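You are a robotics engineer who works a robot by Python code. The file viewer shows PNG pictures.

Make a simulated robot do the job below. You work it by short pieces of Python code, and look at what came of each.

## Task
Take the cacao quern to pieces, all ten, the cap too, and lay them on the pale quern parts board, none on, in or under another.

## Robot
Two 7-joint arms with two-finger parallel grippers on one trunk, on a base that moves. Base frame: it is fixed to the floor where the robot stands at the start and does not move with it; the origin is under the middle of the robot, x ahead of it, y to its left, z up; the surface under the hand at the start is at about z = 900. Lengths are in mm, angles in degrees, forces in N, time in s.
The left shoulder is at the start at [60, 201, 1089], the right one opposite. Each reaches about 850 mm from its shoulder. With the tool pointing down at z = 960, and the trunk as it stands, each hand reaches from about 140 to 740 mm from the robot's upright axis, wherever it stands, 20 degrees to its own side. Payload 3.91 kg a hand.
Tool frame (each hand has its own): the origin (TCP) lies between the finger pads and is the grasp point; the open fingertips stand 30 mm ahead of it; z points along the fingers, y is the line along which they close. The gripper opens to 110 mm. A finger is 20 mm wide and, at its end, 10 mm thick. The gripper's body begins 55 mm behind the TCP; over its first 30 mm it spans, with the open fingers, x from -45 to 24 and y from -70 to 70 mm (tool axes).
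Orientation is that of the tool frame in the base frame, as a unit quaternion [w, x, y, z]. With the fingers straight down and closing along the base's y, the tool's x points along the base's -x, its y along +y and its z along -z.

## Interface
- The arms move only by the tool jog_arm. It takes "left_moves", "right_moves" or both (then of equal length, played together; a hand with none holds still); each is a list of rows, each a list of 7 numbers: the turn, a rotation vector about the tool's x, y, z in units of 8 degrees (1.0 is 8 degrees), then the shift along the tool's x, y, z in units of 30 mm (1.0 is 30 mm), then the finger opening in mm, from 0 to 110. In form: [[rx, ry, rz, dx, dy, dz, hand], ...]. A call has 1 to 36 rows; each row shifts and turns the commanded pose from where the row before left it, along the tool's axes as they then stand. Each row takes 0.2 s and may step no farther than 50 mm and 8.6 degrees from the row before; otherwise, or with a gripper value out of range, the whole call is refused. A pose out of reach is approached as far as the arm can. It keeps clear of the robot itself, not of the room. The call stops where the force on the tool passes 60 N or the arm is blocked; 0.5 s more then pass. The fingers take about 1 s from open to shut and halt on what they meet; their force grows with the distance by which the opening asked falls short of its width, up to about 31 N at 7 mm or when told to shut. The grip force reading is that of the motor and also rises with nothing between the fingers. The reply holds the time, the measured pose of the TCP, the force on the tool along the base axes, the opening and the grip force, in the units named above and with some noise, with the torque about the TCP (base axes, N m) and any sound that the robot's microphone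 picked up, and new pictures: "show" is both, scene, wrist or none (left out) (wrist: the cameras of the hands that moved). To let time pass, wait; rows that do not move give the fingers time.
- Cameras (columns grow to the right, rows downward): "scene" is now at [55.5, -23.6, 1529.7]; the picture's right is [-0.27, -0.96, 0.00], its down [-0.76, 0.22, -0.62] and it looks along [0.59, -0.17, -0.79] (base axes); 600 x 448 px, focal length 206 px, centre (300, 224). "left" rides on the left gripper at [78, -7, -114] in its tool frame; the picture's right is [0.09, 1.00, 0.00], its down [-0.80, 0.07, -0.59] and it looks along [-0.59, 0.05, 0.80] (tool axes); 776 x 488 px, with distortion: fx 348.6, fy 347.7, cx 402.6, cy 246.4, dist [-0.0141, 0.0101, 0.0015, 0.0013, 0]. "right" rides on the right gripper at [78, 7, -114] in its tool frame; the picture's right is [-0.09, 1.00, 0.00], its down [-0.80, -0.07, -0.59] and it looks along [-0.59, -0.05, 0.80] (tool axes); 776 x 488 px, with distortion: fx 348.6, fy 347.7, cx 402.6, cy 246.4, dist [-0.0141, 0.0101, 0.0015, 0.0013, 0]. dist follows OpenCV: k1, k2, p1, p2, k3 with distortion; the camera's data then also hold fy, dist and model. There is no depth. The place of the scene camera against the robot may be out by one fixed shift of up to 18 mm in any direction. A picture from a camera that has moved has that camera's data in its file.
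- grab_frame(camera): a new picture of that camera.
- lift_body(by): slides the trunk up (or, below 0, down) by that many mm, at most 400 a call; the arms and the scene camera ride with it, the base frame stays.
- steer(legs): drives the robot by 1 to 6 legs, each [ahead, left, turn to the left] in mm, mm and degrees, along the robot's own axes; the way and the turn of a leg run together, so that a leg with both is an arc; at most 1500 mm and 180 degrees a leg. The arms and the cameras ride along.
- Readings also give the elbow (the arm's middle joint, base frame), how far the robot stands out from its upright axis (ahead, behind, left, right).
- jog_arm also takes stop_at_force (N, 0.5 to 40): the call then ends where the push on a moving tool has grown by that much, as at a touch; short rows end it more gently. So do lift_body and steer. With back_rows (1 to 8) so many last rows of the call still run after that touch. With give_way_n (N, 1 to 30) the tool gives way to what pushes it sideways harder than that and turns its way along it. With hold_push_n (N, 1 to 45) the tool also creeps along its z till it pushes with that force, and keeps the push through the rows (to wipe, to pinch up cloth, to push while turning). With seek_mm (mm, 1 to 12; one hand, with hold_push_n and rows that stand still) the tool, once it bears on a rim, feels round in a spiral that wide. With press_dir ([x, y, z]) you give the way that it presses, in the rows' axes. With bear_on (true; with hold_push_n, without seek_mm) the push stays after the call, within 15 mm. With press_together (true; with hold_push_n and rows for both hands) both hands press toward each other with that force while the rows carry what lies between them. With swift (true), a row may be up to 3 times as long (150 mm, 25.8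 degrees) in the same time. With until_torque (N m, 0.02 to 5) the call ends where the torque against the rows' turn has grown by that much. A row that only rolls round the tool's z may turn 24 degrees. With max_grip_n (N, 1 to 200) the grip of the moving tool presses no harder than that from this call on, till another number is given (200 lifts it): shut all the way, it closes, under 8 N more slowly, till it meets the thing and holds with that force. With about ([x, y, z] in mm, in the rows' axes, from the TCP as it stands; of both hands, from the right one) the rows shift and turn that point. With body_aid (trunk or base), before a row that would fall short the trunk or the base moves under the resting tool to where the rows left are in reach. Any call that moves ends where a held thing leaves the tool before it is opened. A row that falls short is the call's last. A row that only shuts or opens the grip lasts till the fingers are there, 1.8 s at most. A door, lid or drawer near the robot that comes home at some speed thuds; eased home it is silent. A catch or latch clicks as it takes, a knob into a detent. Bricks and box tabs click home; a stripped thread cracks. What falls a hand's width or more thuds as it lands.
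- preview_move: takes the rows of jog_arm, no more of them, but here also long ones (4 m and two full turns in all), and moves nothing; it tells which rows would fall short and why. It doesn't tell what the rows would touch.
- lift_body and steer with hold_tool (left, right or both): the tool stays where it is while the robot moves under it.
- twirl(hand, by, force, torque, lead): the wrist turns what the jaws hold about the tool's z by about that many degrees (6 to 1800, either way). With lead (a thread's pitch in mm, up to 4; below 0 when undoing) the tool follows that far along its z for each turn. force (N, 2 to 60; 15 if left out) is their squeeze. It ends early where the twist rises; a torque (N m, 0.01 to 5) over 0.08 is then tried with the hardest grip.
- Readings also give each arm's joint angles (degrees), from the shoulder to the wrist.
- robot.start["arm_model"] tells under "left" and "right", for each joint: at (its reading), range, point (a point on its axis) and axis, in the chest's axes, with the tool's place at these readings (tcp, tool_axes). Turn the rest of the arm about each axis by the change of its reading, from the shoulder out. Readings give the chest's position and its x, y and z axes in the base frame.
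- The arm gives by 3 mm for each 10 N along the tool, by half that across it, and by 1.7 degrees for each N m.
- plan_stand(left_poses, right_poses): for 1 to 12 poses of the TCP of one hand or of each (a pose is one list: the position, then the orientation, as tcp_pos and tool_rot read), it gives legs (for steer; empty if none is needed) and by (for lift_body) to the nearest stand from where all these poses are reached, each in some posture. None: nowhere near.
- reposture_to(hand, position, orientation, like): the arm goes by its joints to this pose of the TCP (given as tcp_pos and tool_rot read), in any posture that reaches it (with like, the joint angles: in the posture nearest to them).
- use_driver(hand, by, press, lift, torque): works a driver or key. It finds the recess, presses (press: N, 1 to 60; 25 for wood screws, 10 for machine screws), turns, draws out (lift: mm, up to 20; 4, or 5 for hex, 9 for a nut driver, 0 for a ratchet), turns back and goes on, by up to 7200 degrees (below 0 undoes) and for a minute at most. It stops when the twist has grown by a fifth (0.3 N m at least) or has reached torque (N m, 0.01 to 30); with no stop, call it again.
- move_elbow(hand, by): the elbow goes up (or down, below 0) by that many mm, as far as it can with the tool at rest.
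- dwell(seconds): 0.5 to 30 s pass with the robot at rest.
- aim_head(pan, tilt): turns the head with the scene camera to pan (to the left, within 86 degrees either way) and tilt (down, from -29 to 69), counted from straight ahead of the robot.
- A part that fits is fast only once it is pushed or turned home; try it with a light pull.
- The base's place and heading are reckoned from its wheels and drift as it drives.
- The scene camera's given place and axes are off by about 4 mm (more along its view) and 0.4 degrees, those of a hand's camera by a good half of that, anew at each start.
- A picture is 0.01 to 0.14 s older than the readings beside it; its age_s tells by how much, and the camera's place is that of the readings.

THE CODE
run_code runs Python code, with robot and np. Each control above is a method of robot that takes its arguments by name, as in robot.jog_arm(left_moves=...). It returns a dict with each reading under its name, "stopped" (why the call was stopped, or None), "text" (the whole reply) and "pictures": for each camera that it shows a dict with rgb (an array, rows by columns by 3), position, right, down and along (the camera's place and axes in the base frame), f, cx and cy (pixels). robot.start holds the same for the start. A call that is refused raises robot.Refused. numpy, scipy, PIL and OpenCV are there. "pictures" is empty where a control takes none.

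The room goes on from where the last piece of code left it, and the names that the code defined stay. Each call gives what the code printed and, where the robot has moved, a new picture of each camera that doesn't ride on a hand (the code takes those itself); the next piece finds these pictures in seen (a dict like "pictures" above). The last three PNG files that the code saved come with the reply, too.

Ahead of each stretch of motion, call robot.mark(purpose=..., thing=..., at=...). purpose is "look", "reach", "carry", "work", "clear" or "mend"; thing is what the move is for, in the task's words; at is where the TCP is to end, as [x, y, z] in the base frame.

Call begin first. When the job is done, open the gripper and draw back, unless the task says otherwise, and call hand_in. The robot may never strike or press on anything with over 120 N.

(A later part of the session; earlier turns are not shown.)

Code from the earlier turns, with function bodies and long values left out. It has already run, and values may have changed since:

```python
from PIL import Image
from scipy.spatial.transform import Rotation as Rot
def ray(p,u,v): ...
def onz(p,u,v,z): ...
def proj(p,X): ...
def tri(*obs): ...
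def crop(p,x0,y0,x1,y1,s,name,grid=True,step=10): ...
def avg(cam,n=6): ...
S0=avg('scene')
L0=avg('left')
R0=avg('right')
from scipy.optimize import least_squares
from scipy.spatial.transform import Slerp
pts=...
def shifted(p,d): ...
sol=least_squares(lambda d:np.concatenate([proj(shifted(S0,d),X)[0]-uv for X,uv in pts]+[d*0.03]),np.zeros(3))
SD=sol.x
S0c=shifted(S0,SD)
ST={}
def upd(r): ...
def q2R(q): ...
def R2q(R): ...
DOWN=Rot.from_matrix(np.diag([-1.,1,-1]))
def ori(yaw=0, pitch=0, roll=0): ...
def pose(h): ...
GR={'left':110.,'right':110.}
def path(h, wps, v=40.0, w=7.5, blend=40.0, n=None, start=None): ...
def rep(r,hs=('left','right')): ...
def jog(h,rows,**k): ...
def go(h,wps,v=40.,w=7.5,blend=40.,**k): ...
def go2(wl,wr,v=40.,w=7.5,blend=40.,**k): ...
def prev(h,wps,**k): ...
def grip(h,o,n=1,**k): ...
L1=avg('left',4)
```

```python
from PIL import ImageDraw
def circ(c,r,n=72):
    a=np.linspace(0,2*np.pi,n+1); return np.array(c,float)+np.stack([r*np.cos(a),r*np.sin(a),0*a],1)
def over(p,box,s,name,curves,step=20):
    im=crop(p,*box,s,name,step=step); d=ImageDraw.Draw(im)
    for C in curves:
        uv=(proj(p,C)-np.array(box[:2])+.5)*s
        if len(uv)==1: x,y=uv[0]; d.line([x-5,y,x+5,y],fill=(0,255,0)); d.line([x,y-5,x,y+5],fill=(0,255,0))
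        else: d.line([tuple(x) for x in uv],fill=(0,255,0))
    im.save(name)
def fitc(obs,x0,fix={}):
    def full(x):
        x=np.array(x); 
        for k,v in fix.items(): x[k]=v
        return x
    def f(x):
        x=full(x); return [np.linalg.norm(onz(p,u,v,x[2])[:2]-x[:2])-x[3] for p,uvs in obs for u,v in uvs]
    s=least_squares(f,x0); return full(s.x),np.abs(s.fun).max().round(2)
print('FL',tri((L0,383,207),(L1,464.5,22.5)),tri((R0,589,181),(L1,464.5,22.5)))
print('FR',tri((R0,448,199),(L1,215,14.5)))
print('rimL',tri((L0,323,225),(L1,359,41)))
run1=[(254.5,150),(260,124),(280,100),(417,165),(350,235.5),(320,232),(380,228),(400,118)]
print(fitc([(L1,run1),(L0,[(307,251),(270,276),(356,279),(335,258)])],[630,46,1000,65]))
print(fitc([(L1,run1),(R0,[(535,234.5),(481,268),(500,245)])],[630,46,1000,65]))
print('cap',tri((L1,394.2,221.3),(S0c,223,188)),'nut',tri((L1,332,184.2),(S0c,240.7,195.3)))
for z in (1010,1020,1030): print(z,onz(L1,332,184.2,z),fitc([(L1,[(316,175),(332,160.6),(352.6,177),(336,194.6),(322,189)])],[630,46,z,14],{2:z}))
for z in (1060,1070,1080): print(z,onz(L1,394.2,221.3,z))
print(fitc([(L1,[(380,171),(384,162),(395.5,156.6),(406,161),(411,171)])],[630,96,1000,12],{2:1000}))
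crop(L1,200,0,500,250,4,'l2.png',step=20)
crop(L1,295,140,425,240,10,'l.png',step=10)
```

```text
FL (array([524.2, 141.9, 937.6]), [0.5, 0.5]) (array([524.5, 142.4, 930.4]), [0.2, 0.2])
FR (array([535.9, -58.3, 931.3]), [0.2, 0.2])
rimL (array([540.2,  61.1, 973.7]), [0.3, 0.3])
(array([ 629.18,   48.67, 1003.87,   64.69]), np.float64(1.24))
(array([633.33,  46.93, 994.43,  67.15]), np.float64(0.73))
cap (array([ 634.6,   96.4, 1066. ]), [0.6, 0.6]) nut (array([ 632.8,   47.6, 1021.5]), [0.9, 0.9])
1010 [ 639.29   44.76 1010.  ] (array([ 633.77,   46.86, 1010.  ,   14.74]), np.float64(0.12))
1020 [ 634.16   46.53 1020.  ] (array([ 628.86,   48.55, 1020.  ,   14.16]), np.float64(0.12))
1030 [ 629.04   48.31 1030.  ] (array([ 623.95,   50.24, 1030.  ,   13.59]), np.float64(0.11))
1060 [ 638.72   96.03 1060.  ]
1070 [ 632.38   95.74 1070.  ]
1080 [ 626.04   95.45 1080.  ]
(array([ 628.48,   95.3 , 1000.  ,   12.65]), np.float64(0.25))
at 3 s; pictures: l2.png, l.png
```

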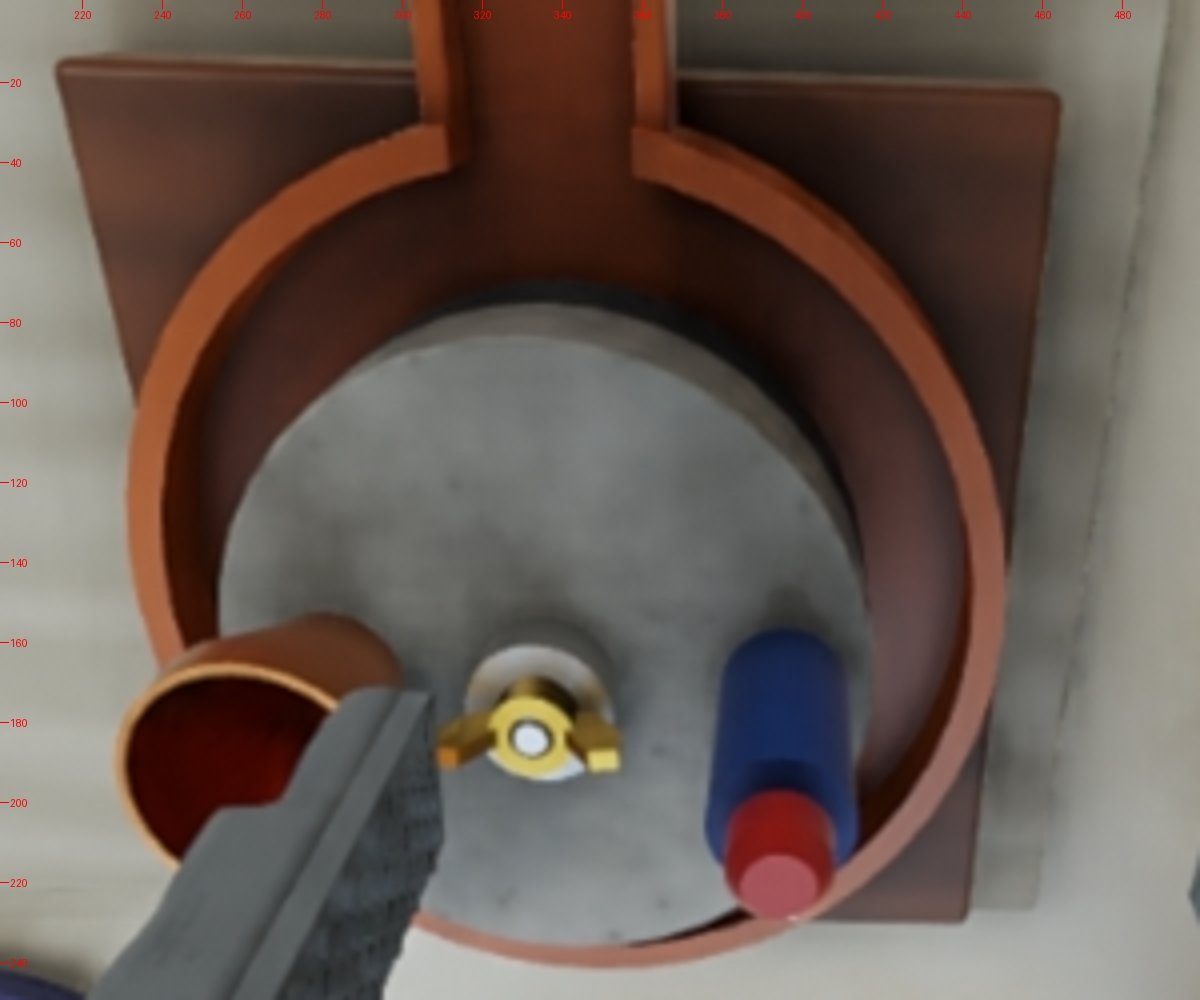

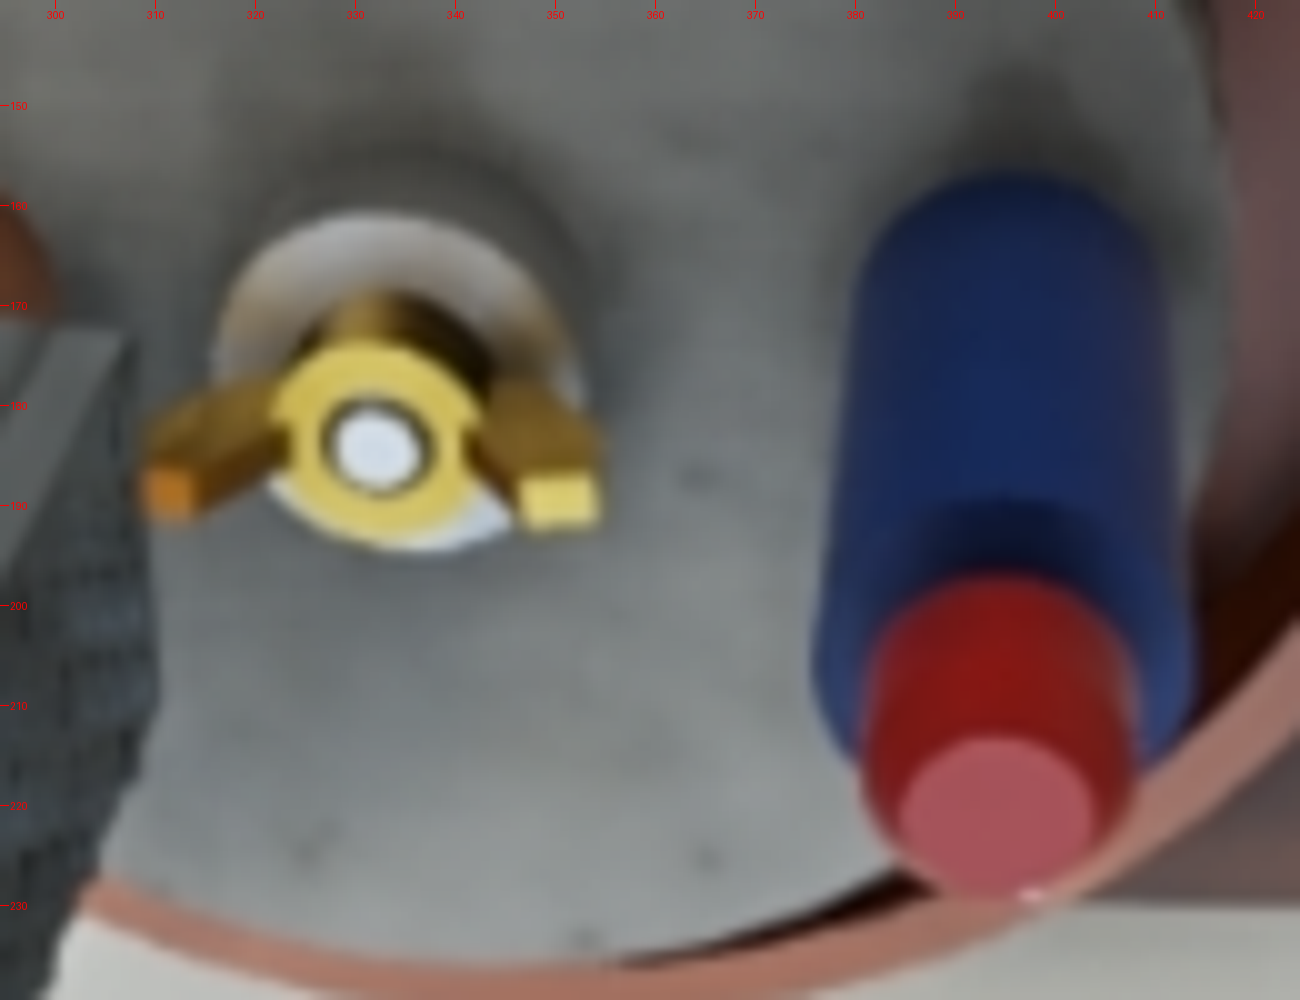

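```python
def sense(n=5):
    rs=[robot.grab_frame(camera='scene') for i in range(n)]
    upd(rs[-1])
    for h in('left','right'):
        for k in('_tcp_pos','_ft_force','_torque'):
            if h+k in rs[-1]: ST[h+k]=np.mean([r[h+k] for r in rs],0).round(2)
    return rs
rs=sense(); print([r.get('left_tcp_pos') for r in rs],ST['chest position'])
r=go('left',[([628.5,95.6,1125],ori(0),44),([628.5,95.6,1093],None,40)],v=30,blend=20)
L2=avg('left',4)
over(L2,(270,100,530,300),5,'l.png',[circ([628.5,95.6,1076],6.5),circ([628.5,95.6,1061],9),circ([628.5,95.6,1058],12.7),circ([628.5,95.6,1000],12.7),circ([630.5,47.8,1016],14.4),circ([630.5,47.8,1000],65.5)])
```

```text
[None, None, None, None, None] [2.2, 0.1, 1089.5]
left t 4.3 [ 629.6   93.6 1090.7] ypr [ 0.  -0.2  0.1] F [0.1, 0.3, -0.2] T [0.02, 0.01, -0.02] open 40.8 gf 0.1 J [-18.0, 56.7, -3.2, 38.4, -16.6, 90.8, 16.7]
  > left joints allow a turn about the tool's z of: [200.0, -170.0]
at 4 s; pictures: scene, l.png
```

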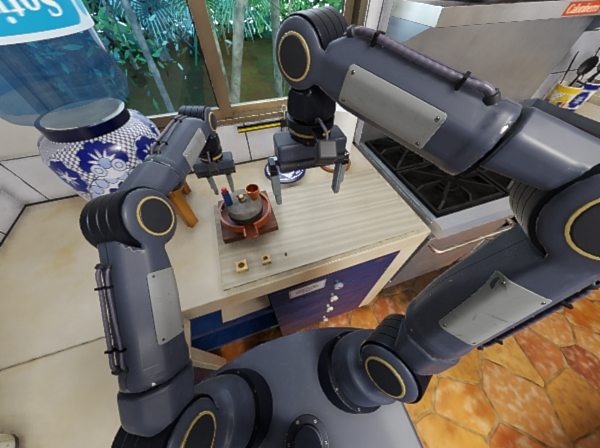

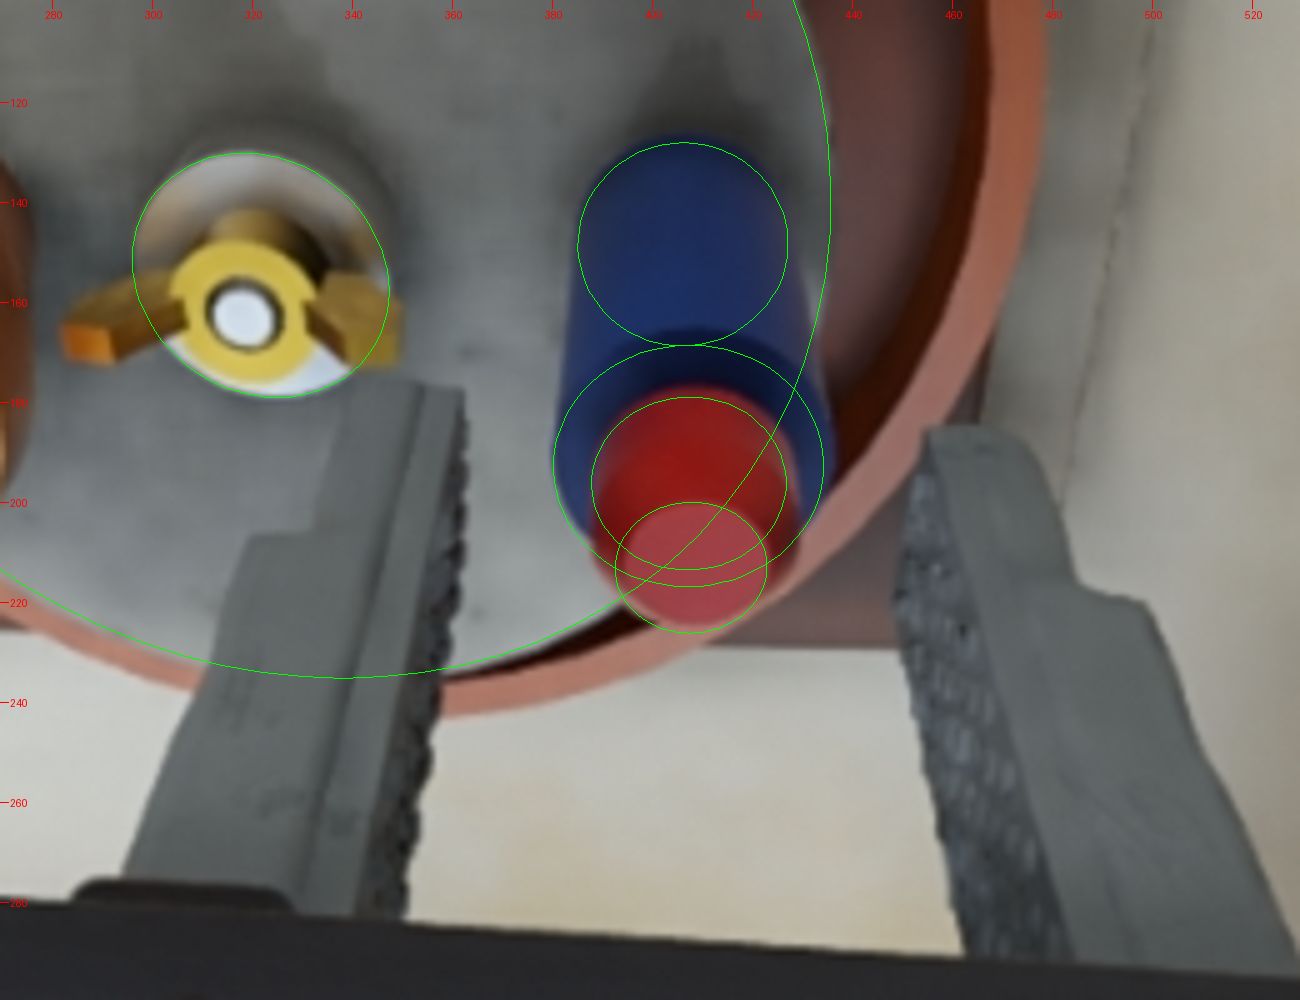

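```python
CAMP={'left':np.array([78,-7,-114.]),'right':np.array([78,7,-114.])}
ps=[robot.grab_frame(camera='left') for i in range(8)]
print(ps[0].keys(),ps[0]['text'])
for r in ps: print(r['pictures']['left']['position'],r['pictures']['left']['along']*100)
print(L2['position']-DOWN.apply(CAMP['left']),L1['position']-DOWN.apply(CAMP['left']),L0['position']-DOWN.apply(CAMP['left']))
print('cap top',tri((L1,394.2,221.3),(L2,408.3,212.5)),'nut',tri((L1,332,184.2),(L2,318,162.7)))
# finger tip corners
for z in (1056,1060,1064): print(z,[onz(L2,*uv,z) for uv in [(362.5,177.5),(454,185),(448.5,220)]])
```

```text
dict_keys(['stopped', 'text', 'taken', 'pictures']) taken
[ 552.3   86.4 1204.8] [ 58.82   5.38 -80.69]
[ 552.3   86.4 1204.8] [ 58.82   5.38 -80.69]
[ 552.3   86.4 1204.8] [ 58.82   5.38 -80.69]
[ 552.3   86.4 1204.8] [ 58.82   5.38 -80.69]
[ 552.3   86.4 1204.8] [ 58.82   5.38 -80.69]
[ 552.3   86.4 1204.8] [ 58.82   5.38 -80.69]
[ 552.3   86.4 1204.8] [ 58.82   5.38 -80.69]
[ 552.3   86.4 1204.8] [ 58.82   5.38 -80.69]
[ 630.3   93.4 1090.8] [ 586.1   97.1 1152. ] [ 344.8  155.2 1270.2]
cap top (array([ 623.3,   95.3, 1084.1]), [0.1, 0.1]) nut (array([ 628.5,   48.6, 1031. ]), [0.1, 0.1])
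1056 [array([ 622.96,   74.29, 1056.  ]), array([ 623.  ,  117.12, 1056.  ]), array([ 642.35,  117.77, 1056.  ])]
1060 [array([ 621.06,   74.62, 1060.  ]), array([ 621.1 ,  116.29, 1060.  ]), array([ 639.93,  116.92, 1060.  ])]
1064 [array([ 619.16,   74.94, 1064.  ]), array([ 619.2 ,  115.47, 1064.  ]), array([ 637.51,  116.08, 1064.  ])]
at 4 s; pictures: none, as the robot has not moved
```

```python
r=grip('left',0)
L3=avg('left',2)
crop(L3,270,100,530,300,5,'l.png',step=20)
```

```text
left t 5.3 [ 629.3   93.8 1091.1] ypr [ 0.  -0.3  0.1] F [0.1, -0.1, -0.1] T [0.0, 0.01, -0.02] open 23.2 gf 30.8 J [-18.0, 56.6, -3.2, 38.4, -16.6, 90.9, 16.7]
  > left joints allow a turn about the tool's z of: [200.0, -170.0]
at 5 s; pictures: scene, l.png
```

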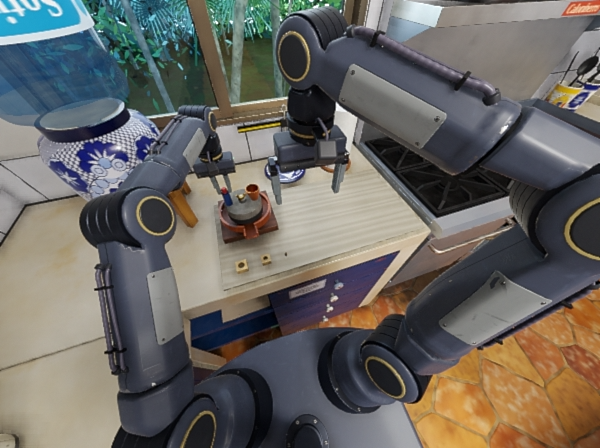

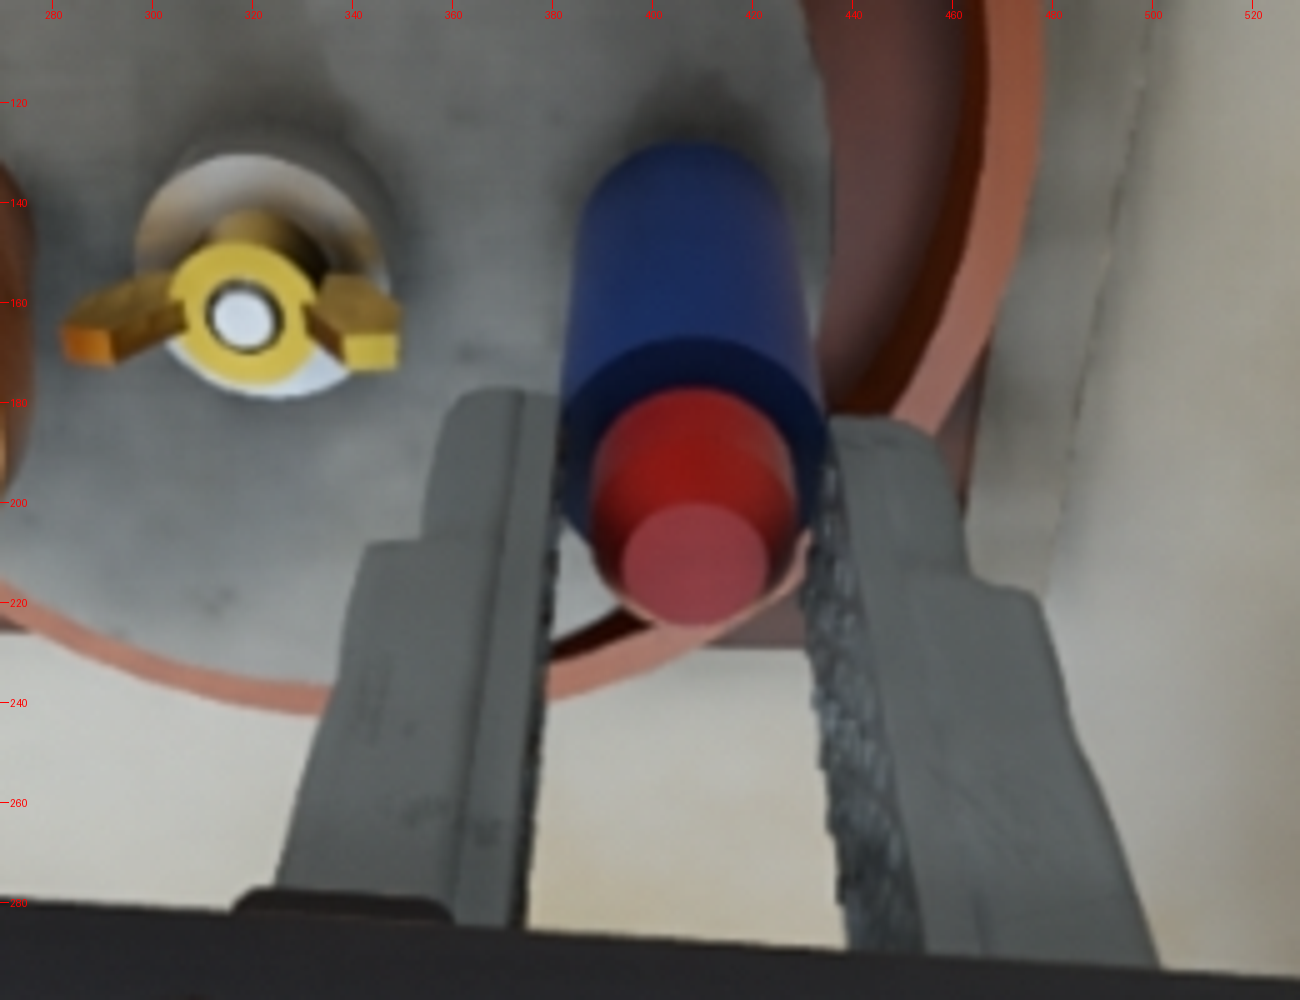

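```python
def rel(h,d,o=None,R=None):
    p,R0_=pose(h); return (p+np.array(d,float),R,o)
robot.mark(purpose='mend',thing='cap',at=[624,93.8,1100])
r=jog('left',[[0,0,0,0,0,0,31],[0,0,0,2.5/30,0,-4.5/30,31],[0,0,0,2.5/30,0,-4.5/30,31],[0,0,0,0,0,0,31],[0,0,0,0,0,0,0]])
L3=avg('left',2)
crop(L3,270,100,530,300,5,'l.png',step=20)
```

```text
left t 7.4 [ 624.4   93.6 1100.4] ypr [ 0.  -0.1  0. ] F [-0.6, -0.6, 0.0] T [-0.02, -0.01, 0.02] open 16.8 gf 30.9 J [-18.5, 55.1, -3.2, 39.6, -16.6, 91.2, 17.0]
  > left joints allow a turn about the tool's z of: [200.0, -170.0]
at 7 s; pictures: scene, l.png
```

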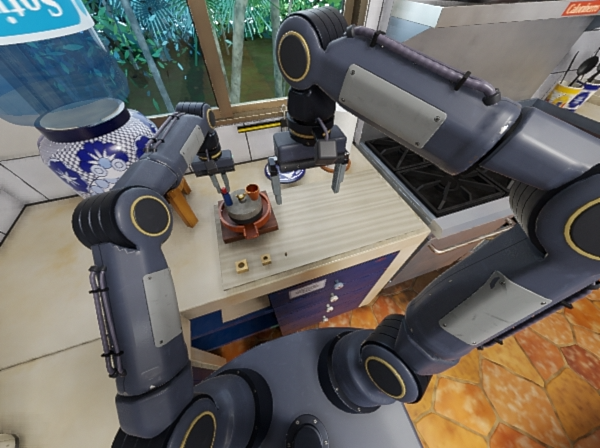

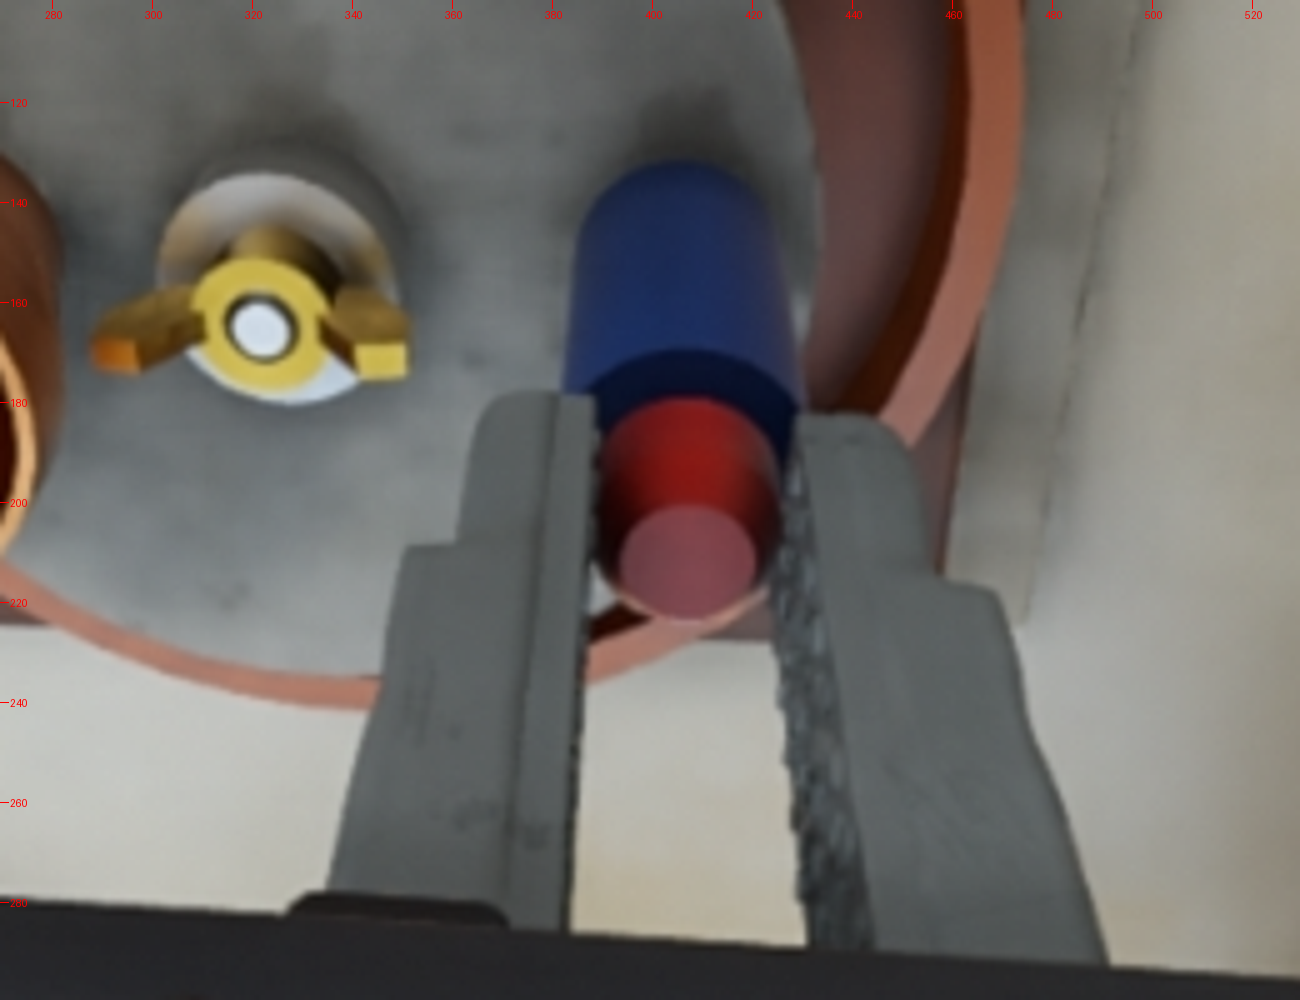

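```python
robot.mark(purpose='work',thing='cap',at=[624.4,93.6,1116])
r=jog('left',[[0,0,0,0,0,-2/30,0]]*8,stop_at_force=25)
L4=avg('left',2)
crop(L4,270,100,530,300,5,'l.png',step=20)
S=avg('scene',4);crop(S,200,160,290,250,10,'s.png')
```

```text
left t 9.3 [ 623.5   95.3 1115.3] ypr [ 0.  -0.1  0. ] F [0.2, -1.2, -1.3] T [-0.06, 0.0, 0.0] open 16.8 gf 31.4 J [-18.8, 55.0, -3.2, 37.2, -16.5, 93.7, 16.6]
  > left joints allow a turn about the tool's z of: [200.0, -160.0]
at 9 s; pictures: scene, l.png, s.png
```

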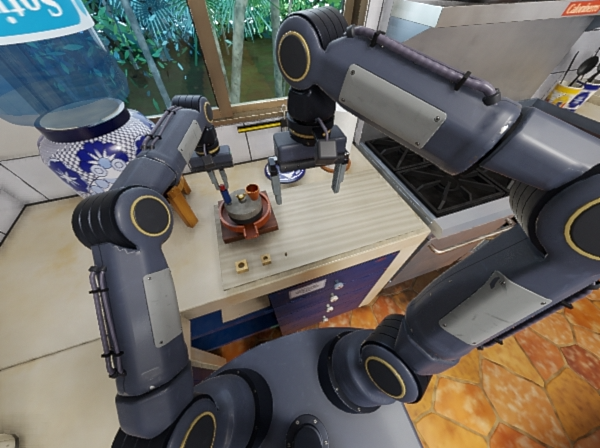

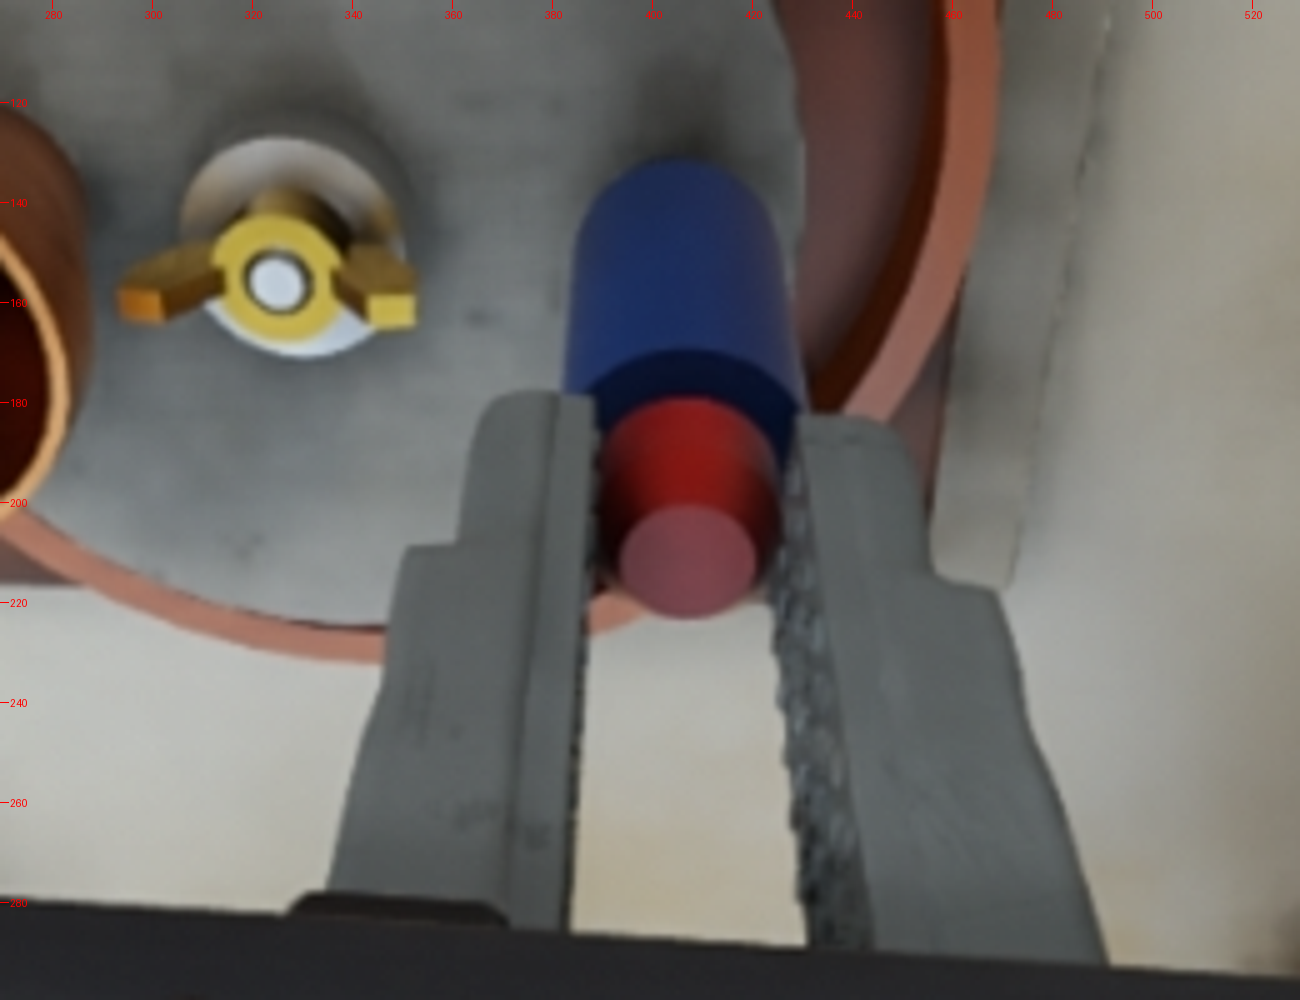

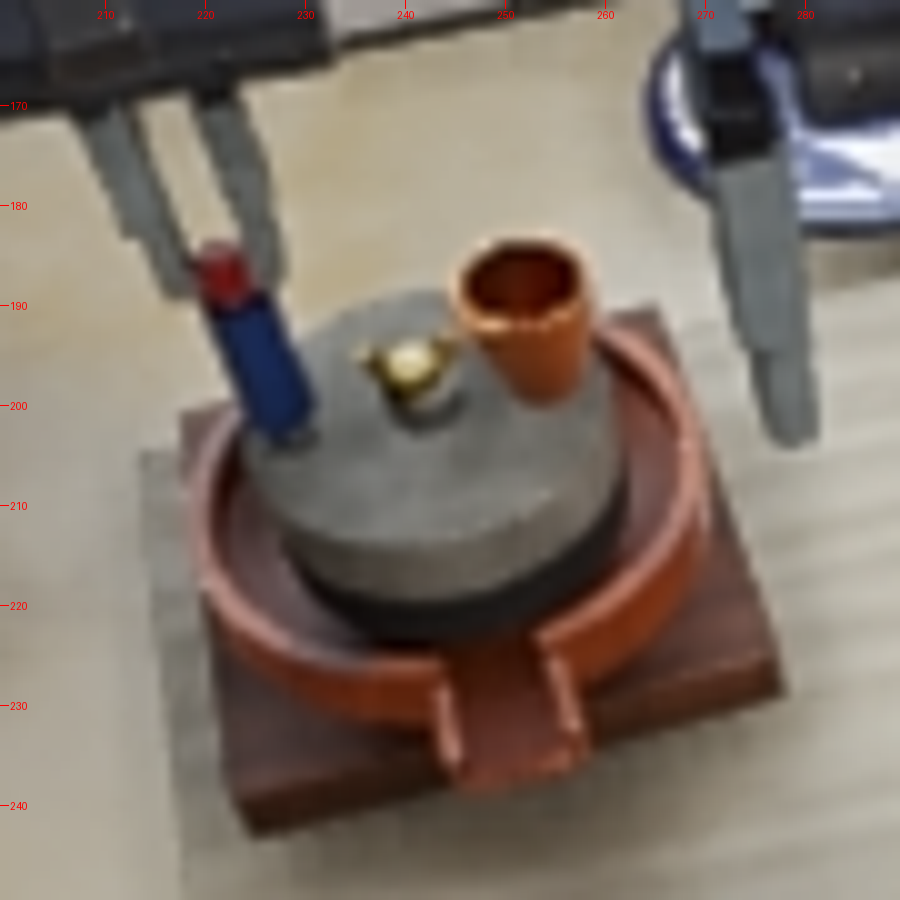

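```python
robot.mark(purpose='carry',thing='handle with cap',at=[624,94.5,1160])
r=jog('left',[[0,0,0,0,0,-d/30,0] for d in (5,9,11,11,8)])
L4=avg('left',2)
crop(L4,270,60,530,260,5,'l.png',step=20)
S=avg('scene',6);crop(S,195,155,285,245,10,'s.png')
```

```text
left t 10.8 [ 621.6   94.4 1159.6] ypr [ 0.  -0.1  0.1] F [-1.0, -0.1, -0.3] T [-0.01, 0.0, -0.01] open 16.8 gf 31.3 J [-20.0, 56.9, -3.4, 25.8, -16.7, 103.1, 15.0]
  > left joints allow a turn about the tool's z of: [190.0, -160.0]
at 11 s; pictures: scene, l.png, s.png
```

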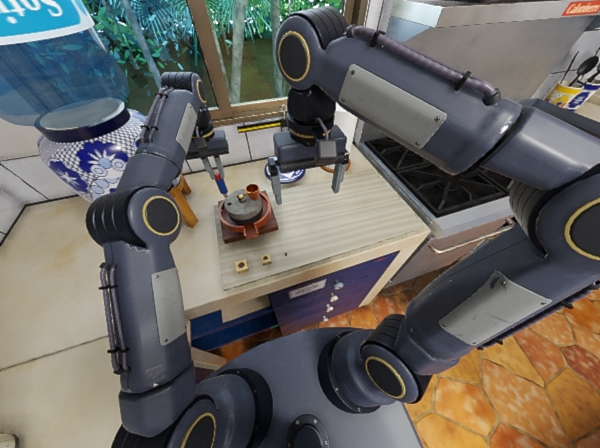

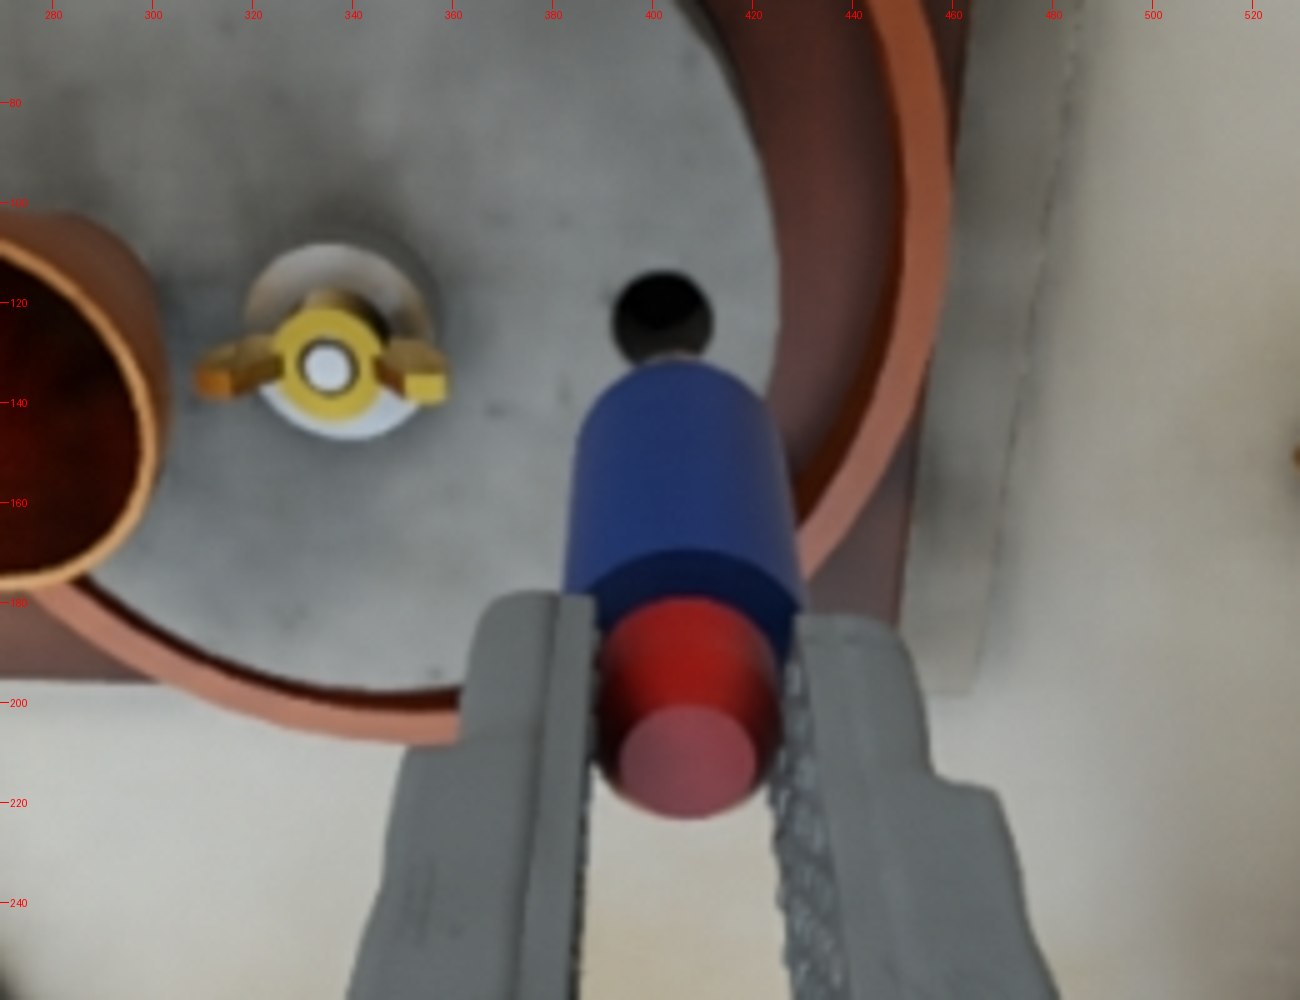

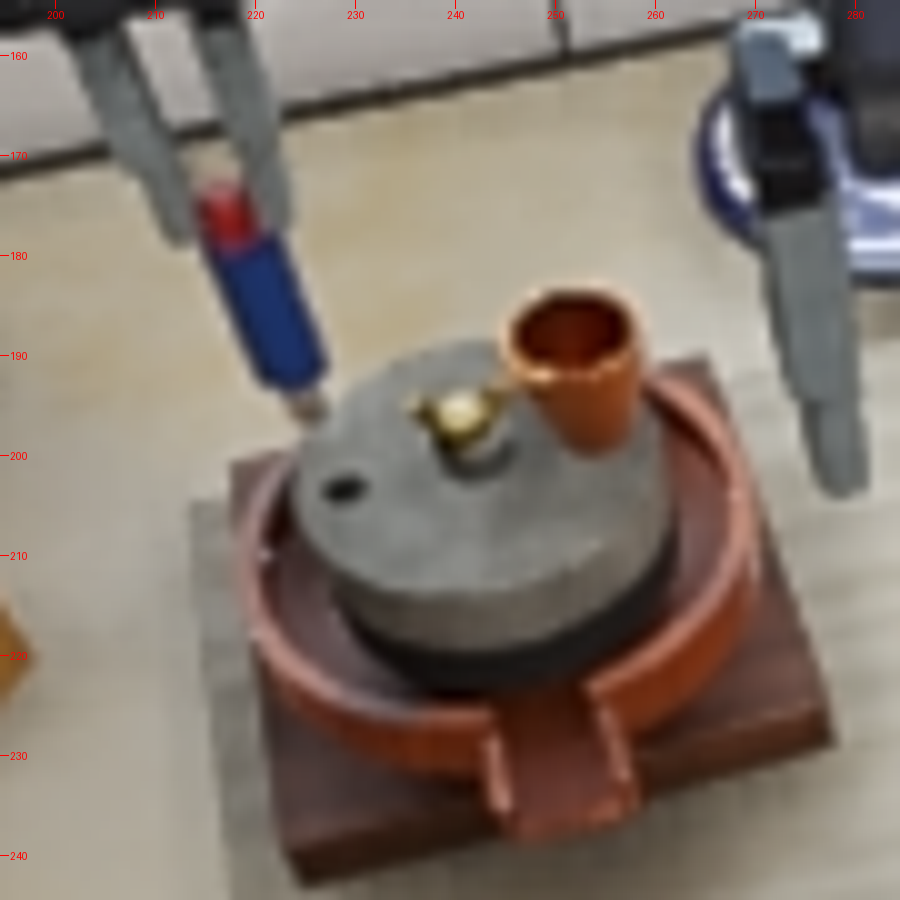

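```python
Sc=shifted(S,SD)
print('nut',tri((L1,332,184.2),(L2,318,162.7),(L3,321.5,165.3),(L4,335,132.8)))
print('spot',tri((L1,364,187),(L2,363,169.5),(L3,364,171.5),(L4,368,141.3)),tri((L1,325.3,225),(L2,312.5,219.7),(L4,335.7,181.8)))
print('hole',[onz(L4,402,123.5,z) for z in (1000,1005,1010)])
for z in (1144,1127,1067,1047): print(z,proj(Sc,[622,95,z]))
for yl,yr,pt in ((-90,90,60),(-70,75,60),(0,90,60),(-90,90,55)):
    Rr=ori(yr,pt); G=np.array([418,9,965.]); T=G-20*Rr.apply([0,0,1])
    wl=[([500,50,1160],ori(yl*.6)),([418,9,1070],ori(yl)),([418,9,1018],)]
    wr=[([400,-170,1120],ori(yr*.7,pt*.7)),(T-80*Rr.apply([0,0,1]),Rr,60),(T,)]
    n=max(len(path('left',wl)),len(path('right',wr)))
    print(yl,yr,pt,n,robot.preview_move(left_moves=path('left',wl,n=n),right_moves=path('right',wr,n=n)))
```

```text
nut (array([ 629.4,   47.8, 1029. ]), [0.3, 0.5, 0.2, 0.7])
spot (array([ 642.1,   69.8, 1005.1]), [0.4, 0.6, 0.3, 1.1]) (array([ 665.7,   44.1, 1030.4]), [2.2, 1.1, 3.0])
hole [array([ 627.48,   94.2 , 1000.  ]), array([ 625.97,   94.07, 1005.  ]), array([ 624.46,   93.94, 1010.  ])]
1144 [[216.12 171.18]]
1127 [[217.89 175.69]]
1067 [[223.58 190.18]]
1047 [[225.31 194.57]]
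-90 90 60 18 {'stopped': None, 'text': 'every row is in reach', 'every row is in reach': '', 'pictures': {}}
-70 75 60 17 {'stopped': None, 'text': 'every row is in reach', 'every row is in reach': '', 'pictures': {}}
0 90 60 18 {'stopped': None, 'text': 'every row is in reach', 'every row is in reach': '', 'pictures': {}}
-90 90 55 18 {'stopped': None, 'text': 'every row is in reach', 'every row is in reach': '', 'pictures': {}}
at 11 s; pictures: scene
```

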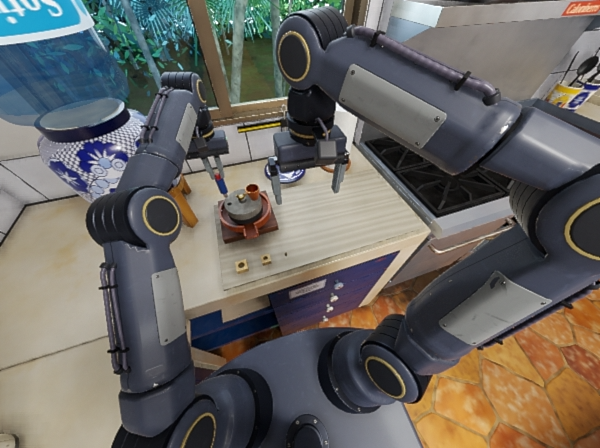

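```python
robot.mark(purpose='carry',thing='handle with cap',at=[418,9,1020])
Rr=ori(80,60); zr=Rr.apply([0,0,1]); G=np.array([418,9,965.]); T=G-20*zr
r=go2([([520,58,1150],ori(-40)),([418,9,1062],ori(-80))],[([385,-170,1110],ori(56,42)),(T-65*zr,Rr,64)],blend=60)
L5=avg('left',3);R5=avg('right',3)
crop(L5,300,60,520,240,5,'l.png',step=20)
Image.fromarray(R5['rgb']).save('r.png')
crop(R5,300,80,520,290,5,'r2.png',step=20)
```

```text
left t 15.1 [ 419.4    8.3 1062. ] ypr [-79.7   0.2  -0. ] F [0.1, 0.2, -0.6] T [-0.01, 0.01, 0.05] open 16.8 gf 31.0 J [-24.8, 32.6, 13.0, 94.3, -25.0, 68.1, -30.8]
right t 15.1 [ 403.3  -61.6 1007.5] ypr [79.6 60.3  0.1] F [0.5, -0.2, -0.2] T [0.03, 0.0, -0.01] open 64.1 gf 0.0 J [0.5, 27.3, -5.2, 122.5, 67.2, 47.1, -142.1]
  > left joints allow a turn about the tool's z of: [170.0, -270.0]
  > right joints allow a turn about the tool's z of: [320.0, -30.0]
at 15 s; pictures: scene, l.png, r.png, r2.png
```

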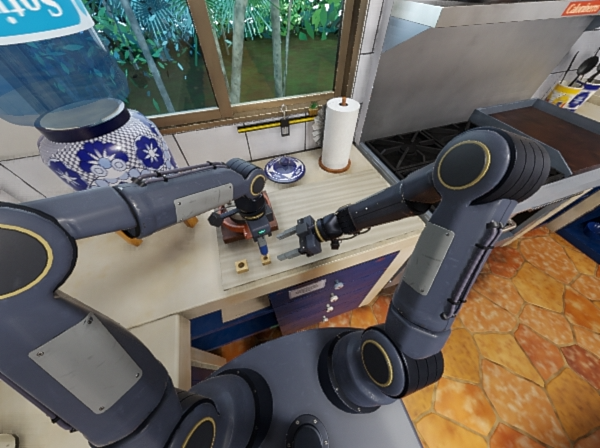

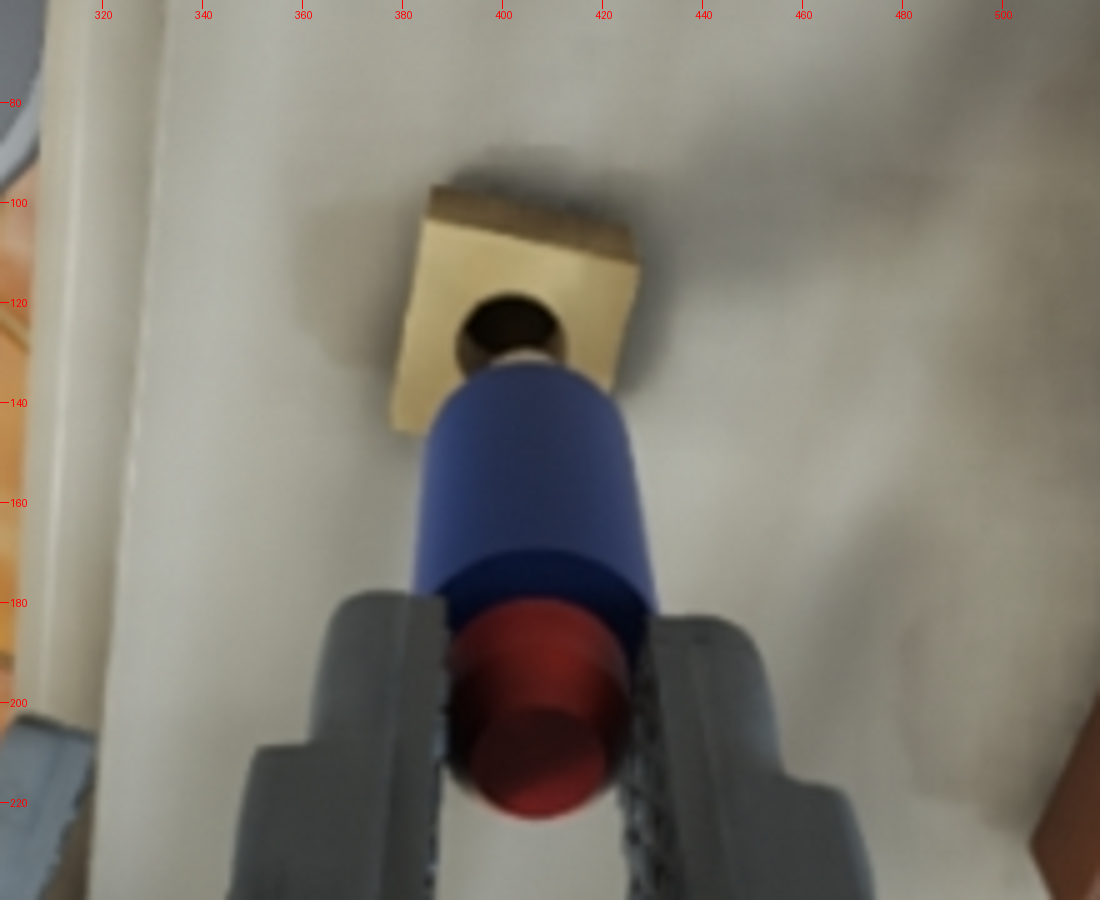

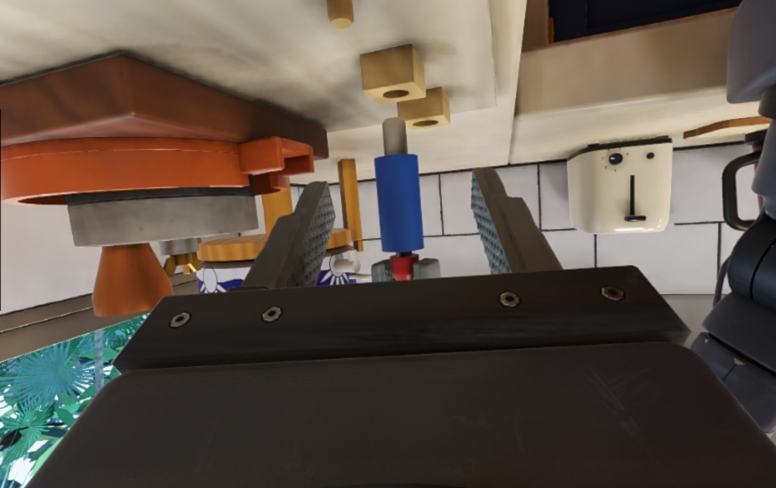

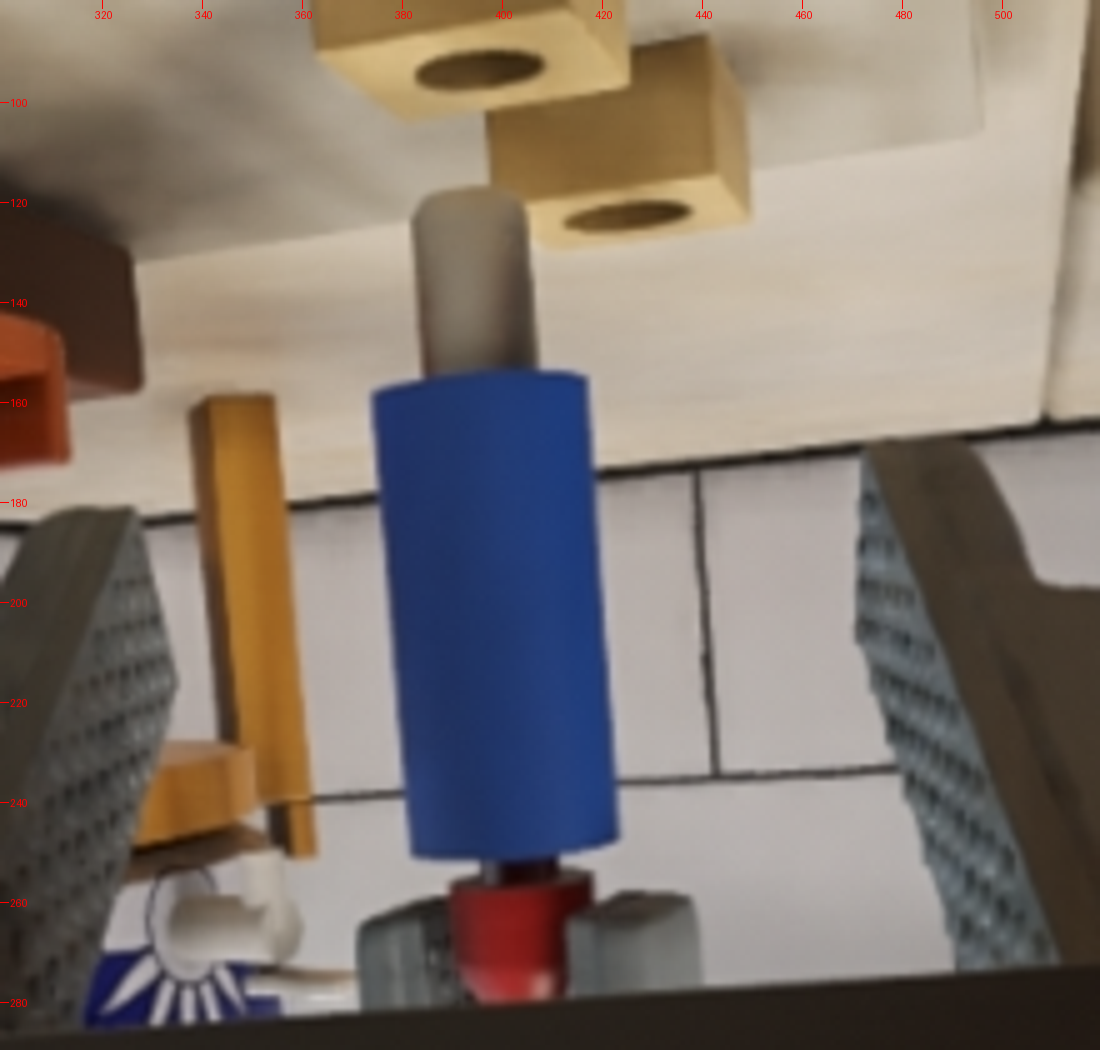

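```python
print('hole',tri((L5,401.6,129),(R5,395.3,93.3)))
for v in ((393,120.5),(395.4,155.5),(402.3,249),(403.5,254.5)):
    o,d=ray(R5,*v); t=(9-o[1])/d[1]; print(v,o+d*t)
print(fitc([(L5,[(390.7,129),(401.6,118),(412.5,129),(394,121.3),(409.5,121.3)]),(R5,[(382.5,95),(408,92),(395,89.6),(396,97.3)])],[419,9,925,7.5]))
print('corners',tri((L5,378,145.3),(R5,425,96)),tri((L5,384.5,103.3),(R5,425,96)),tri((L5,427.3,112.5),(R5,381,103.7)))
pl,Rl=pose('left')
for z in (944,948): print(onz(L5,404.5,129.3,z))
print(onz(L5,405,131.7,967),onz(L5,407,169.2,1025))
cs=[circ([419.4,8.3,947],6.5),circ([419.4,8.3,967],12),circ([419.4,8.3,1025],12),circ([419.4,8.3,925],7.5)]
over(L5,(360,85,450,185),11,'l.png',cs,step=10)
over(R5,(345,35,455,170),8,'r2.png',cs,step=10)
crop(R5,0,30,350,340,3.5,'r.png',grid=False).rotate(180).save('r.png')
```

```text
hole (array([419.4,   8.1, 928.2]), [0.5, 0.5])
(393, 120.5) [421.73   9.   943.05]
(395.4, 155.5) [421.9    9.   963.39]
(402.3, 249) [ 422.11    9.   1019.89]
(403.5, 254.5) [ 421.63    9.   1023.34]
(array([419.55,   8.42, 928.19,   7.35]), np.float64(0.66))
corners (array([403.2,  -4.4, 936. ]), [3.2, 3.2]) (array([403.9,  21.7, 928.1]), [0.3, 0.3]) (array([433. ,  23.8, 928.3]), [0.8, 0.8])
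[420.47  13.27 944.  ]
[420.1   14.51 948.  ]
[419.02  19.11 967.  ] [ 418.99   21.15 1025.  ]
at 15 s; pictures: l.png, r2.png, r.png
```

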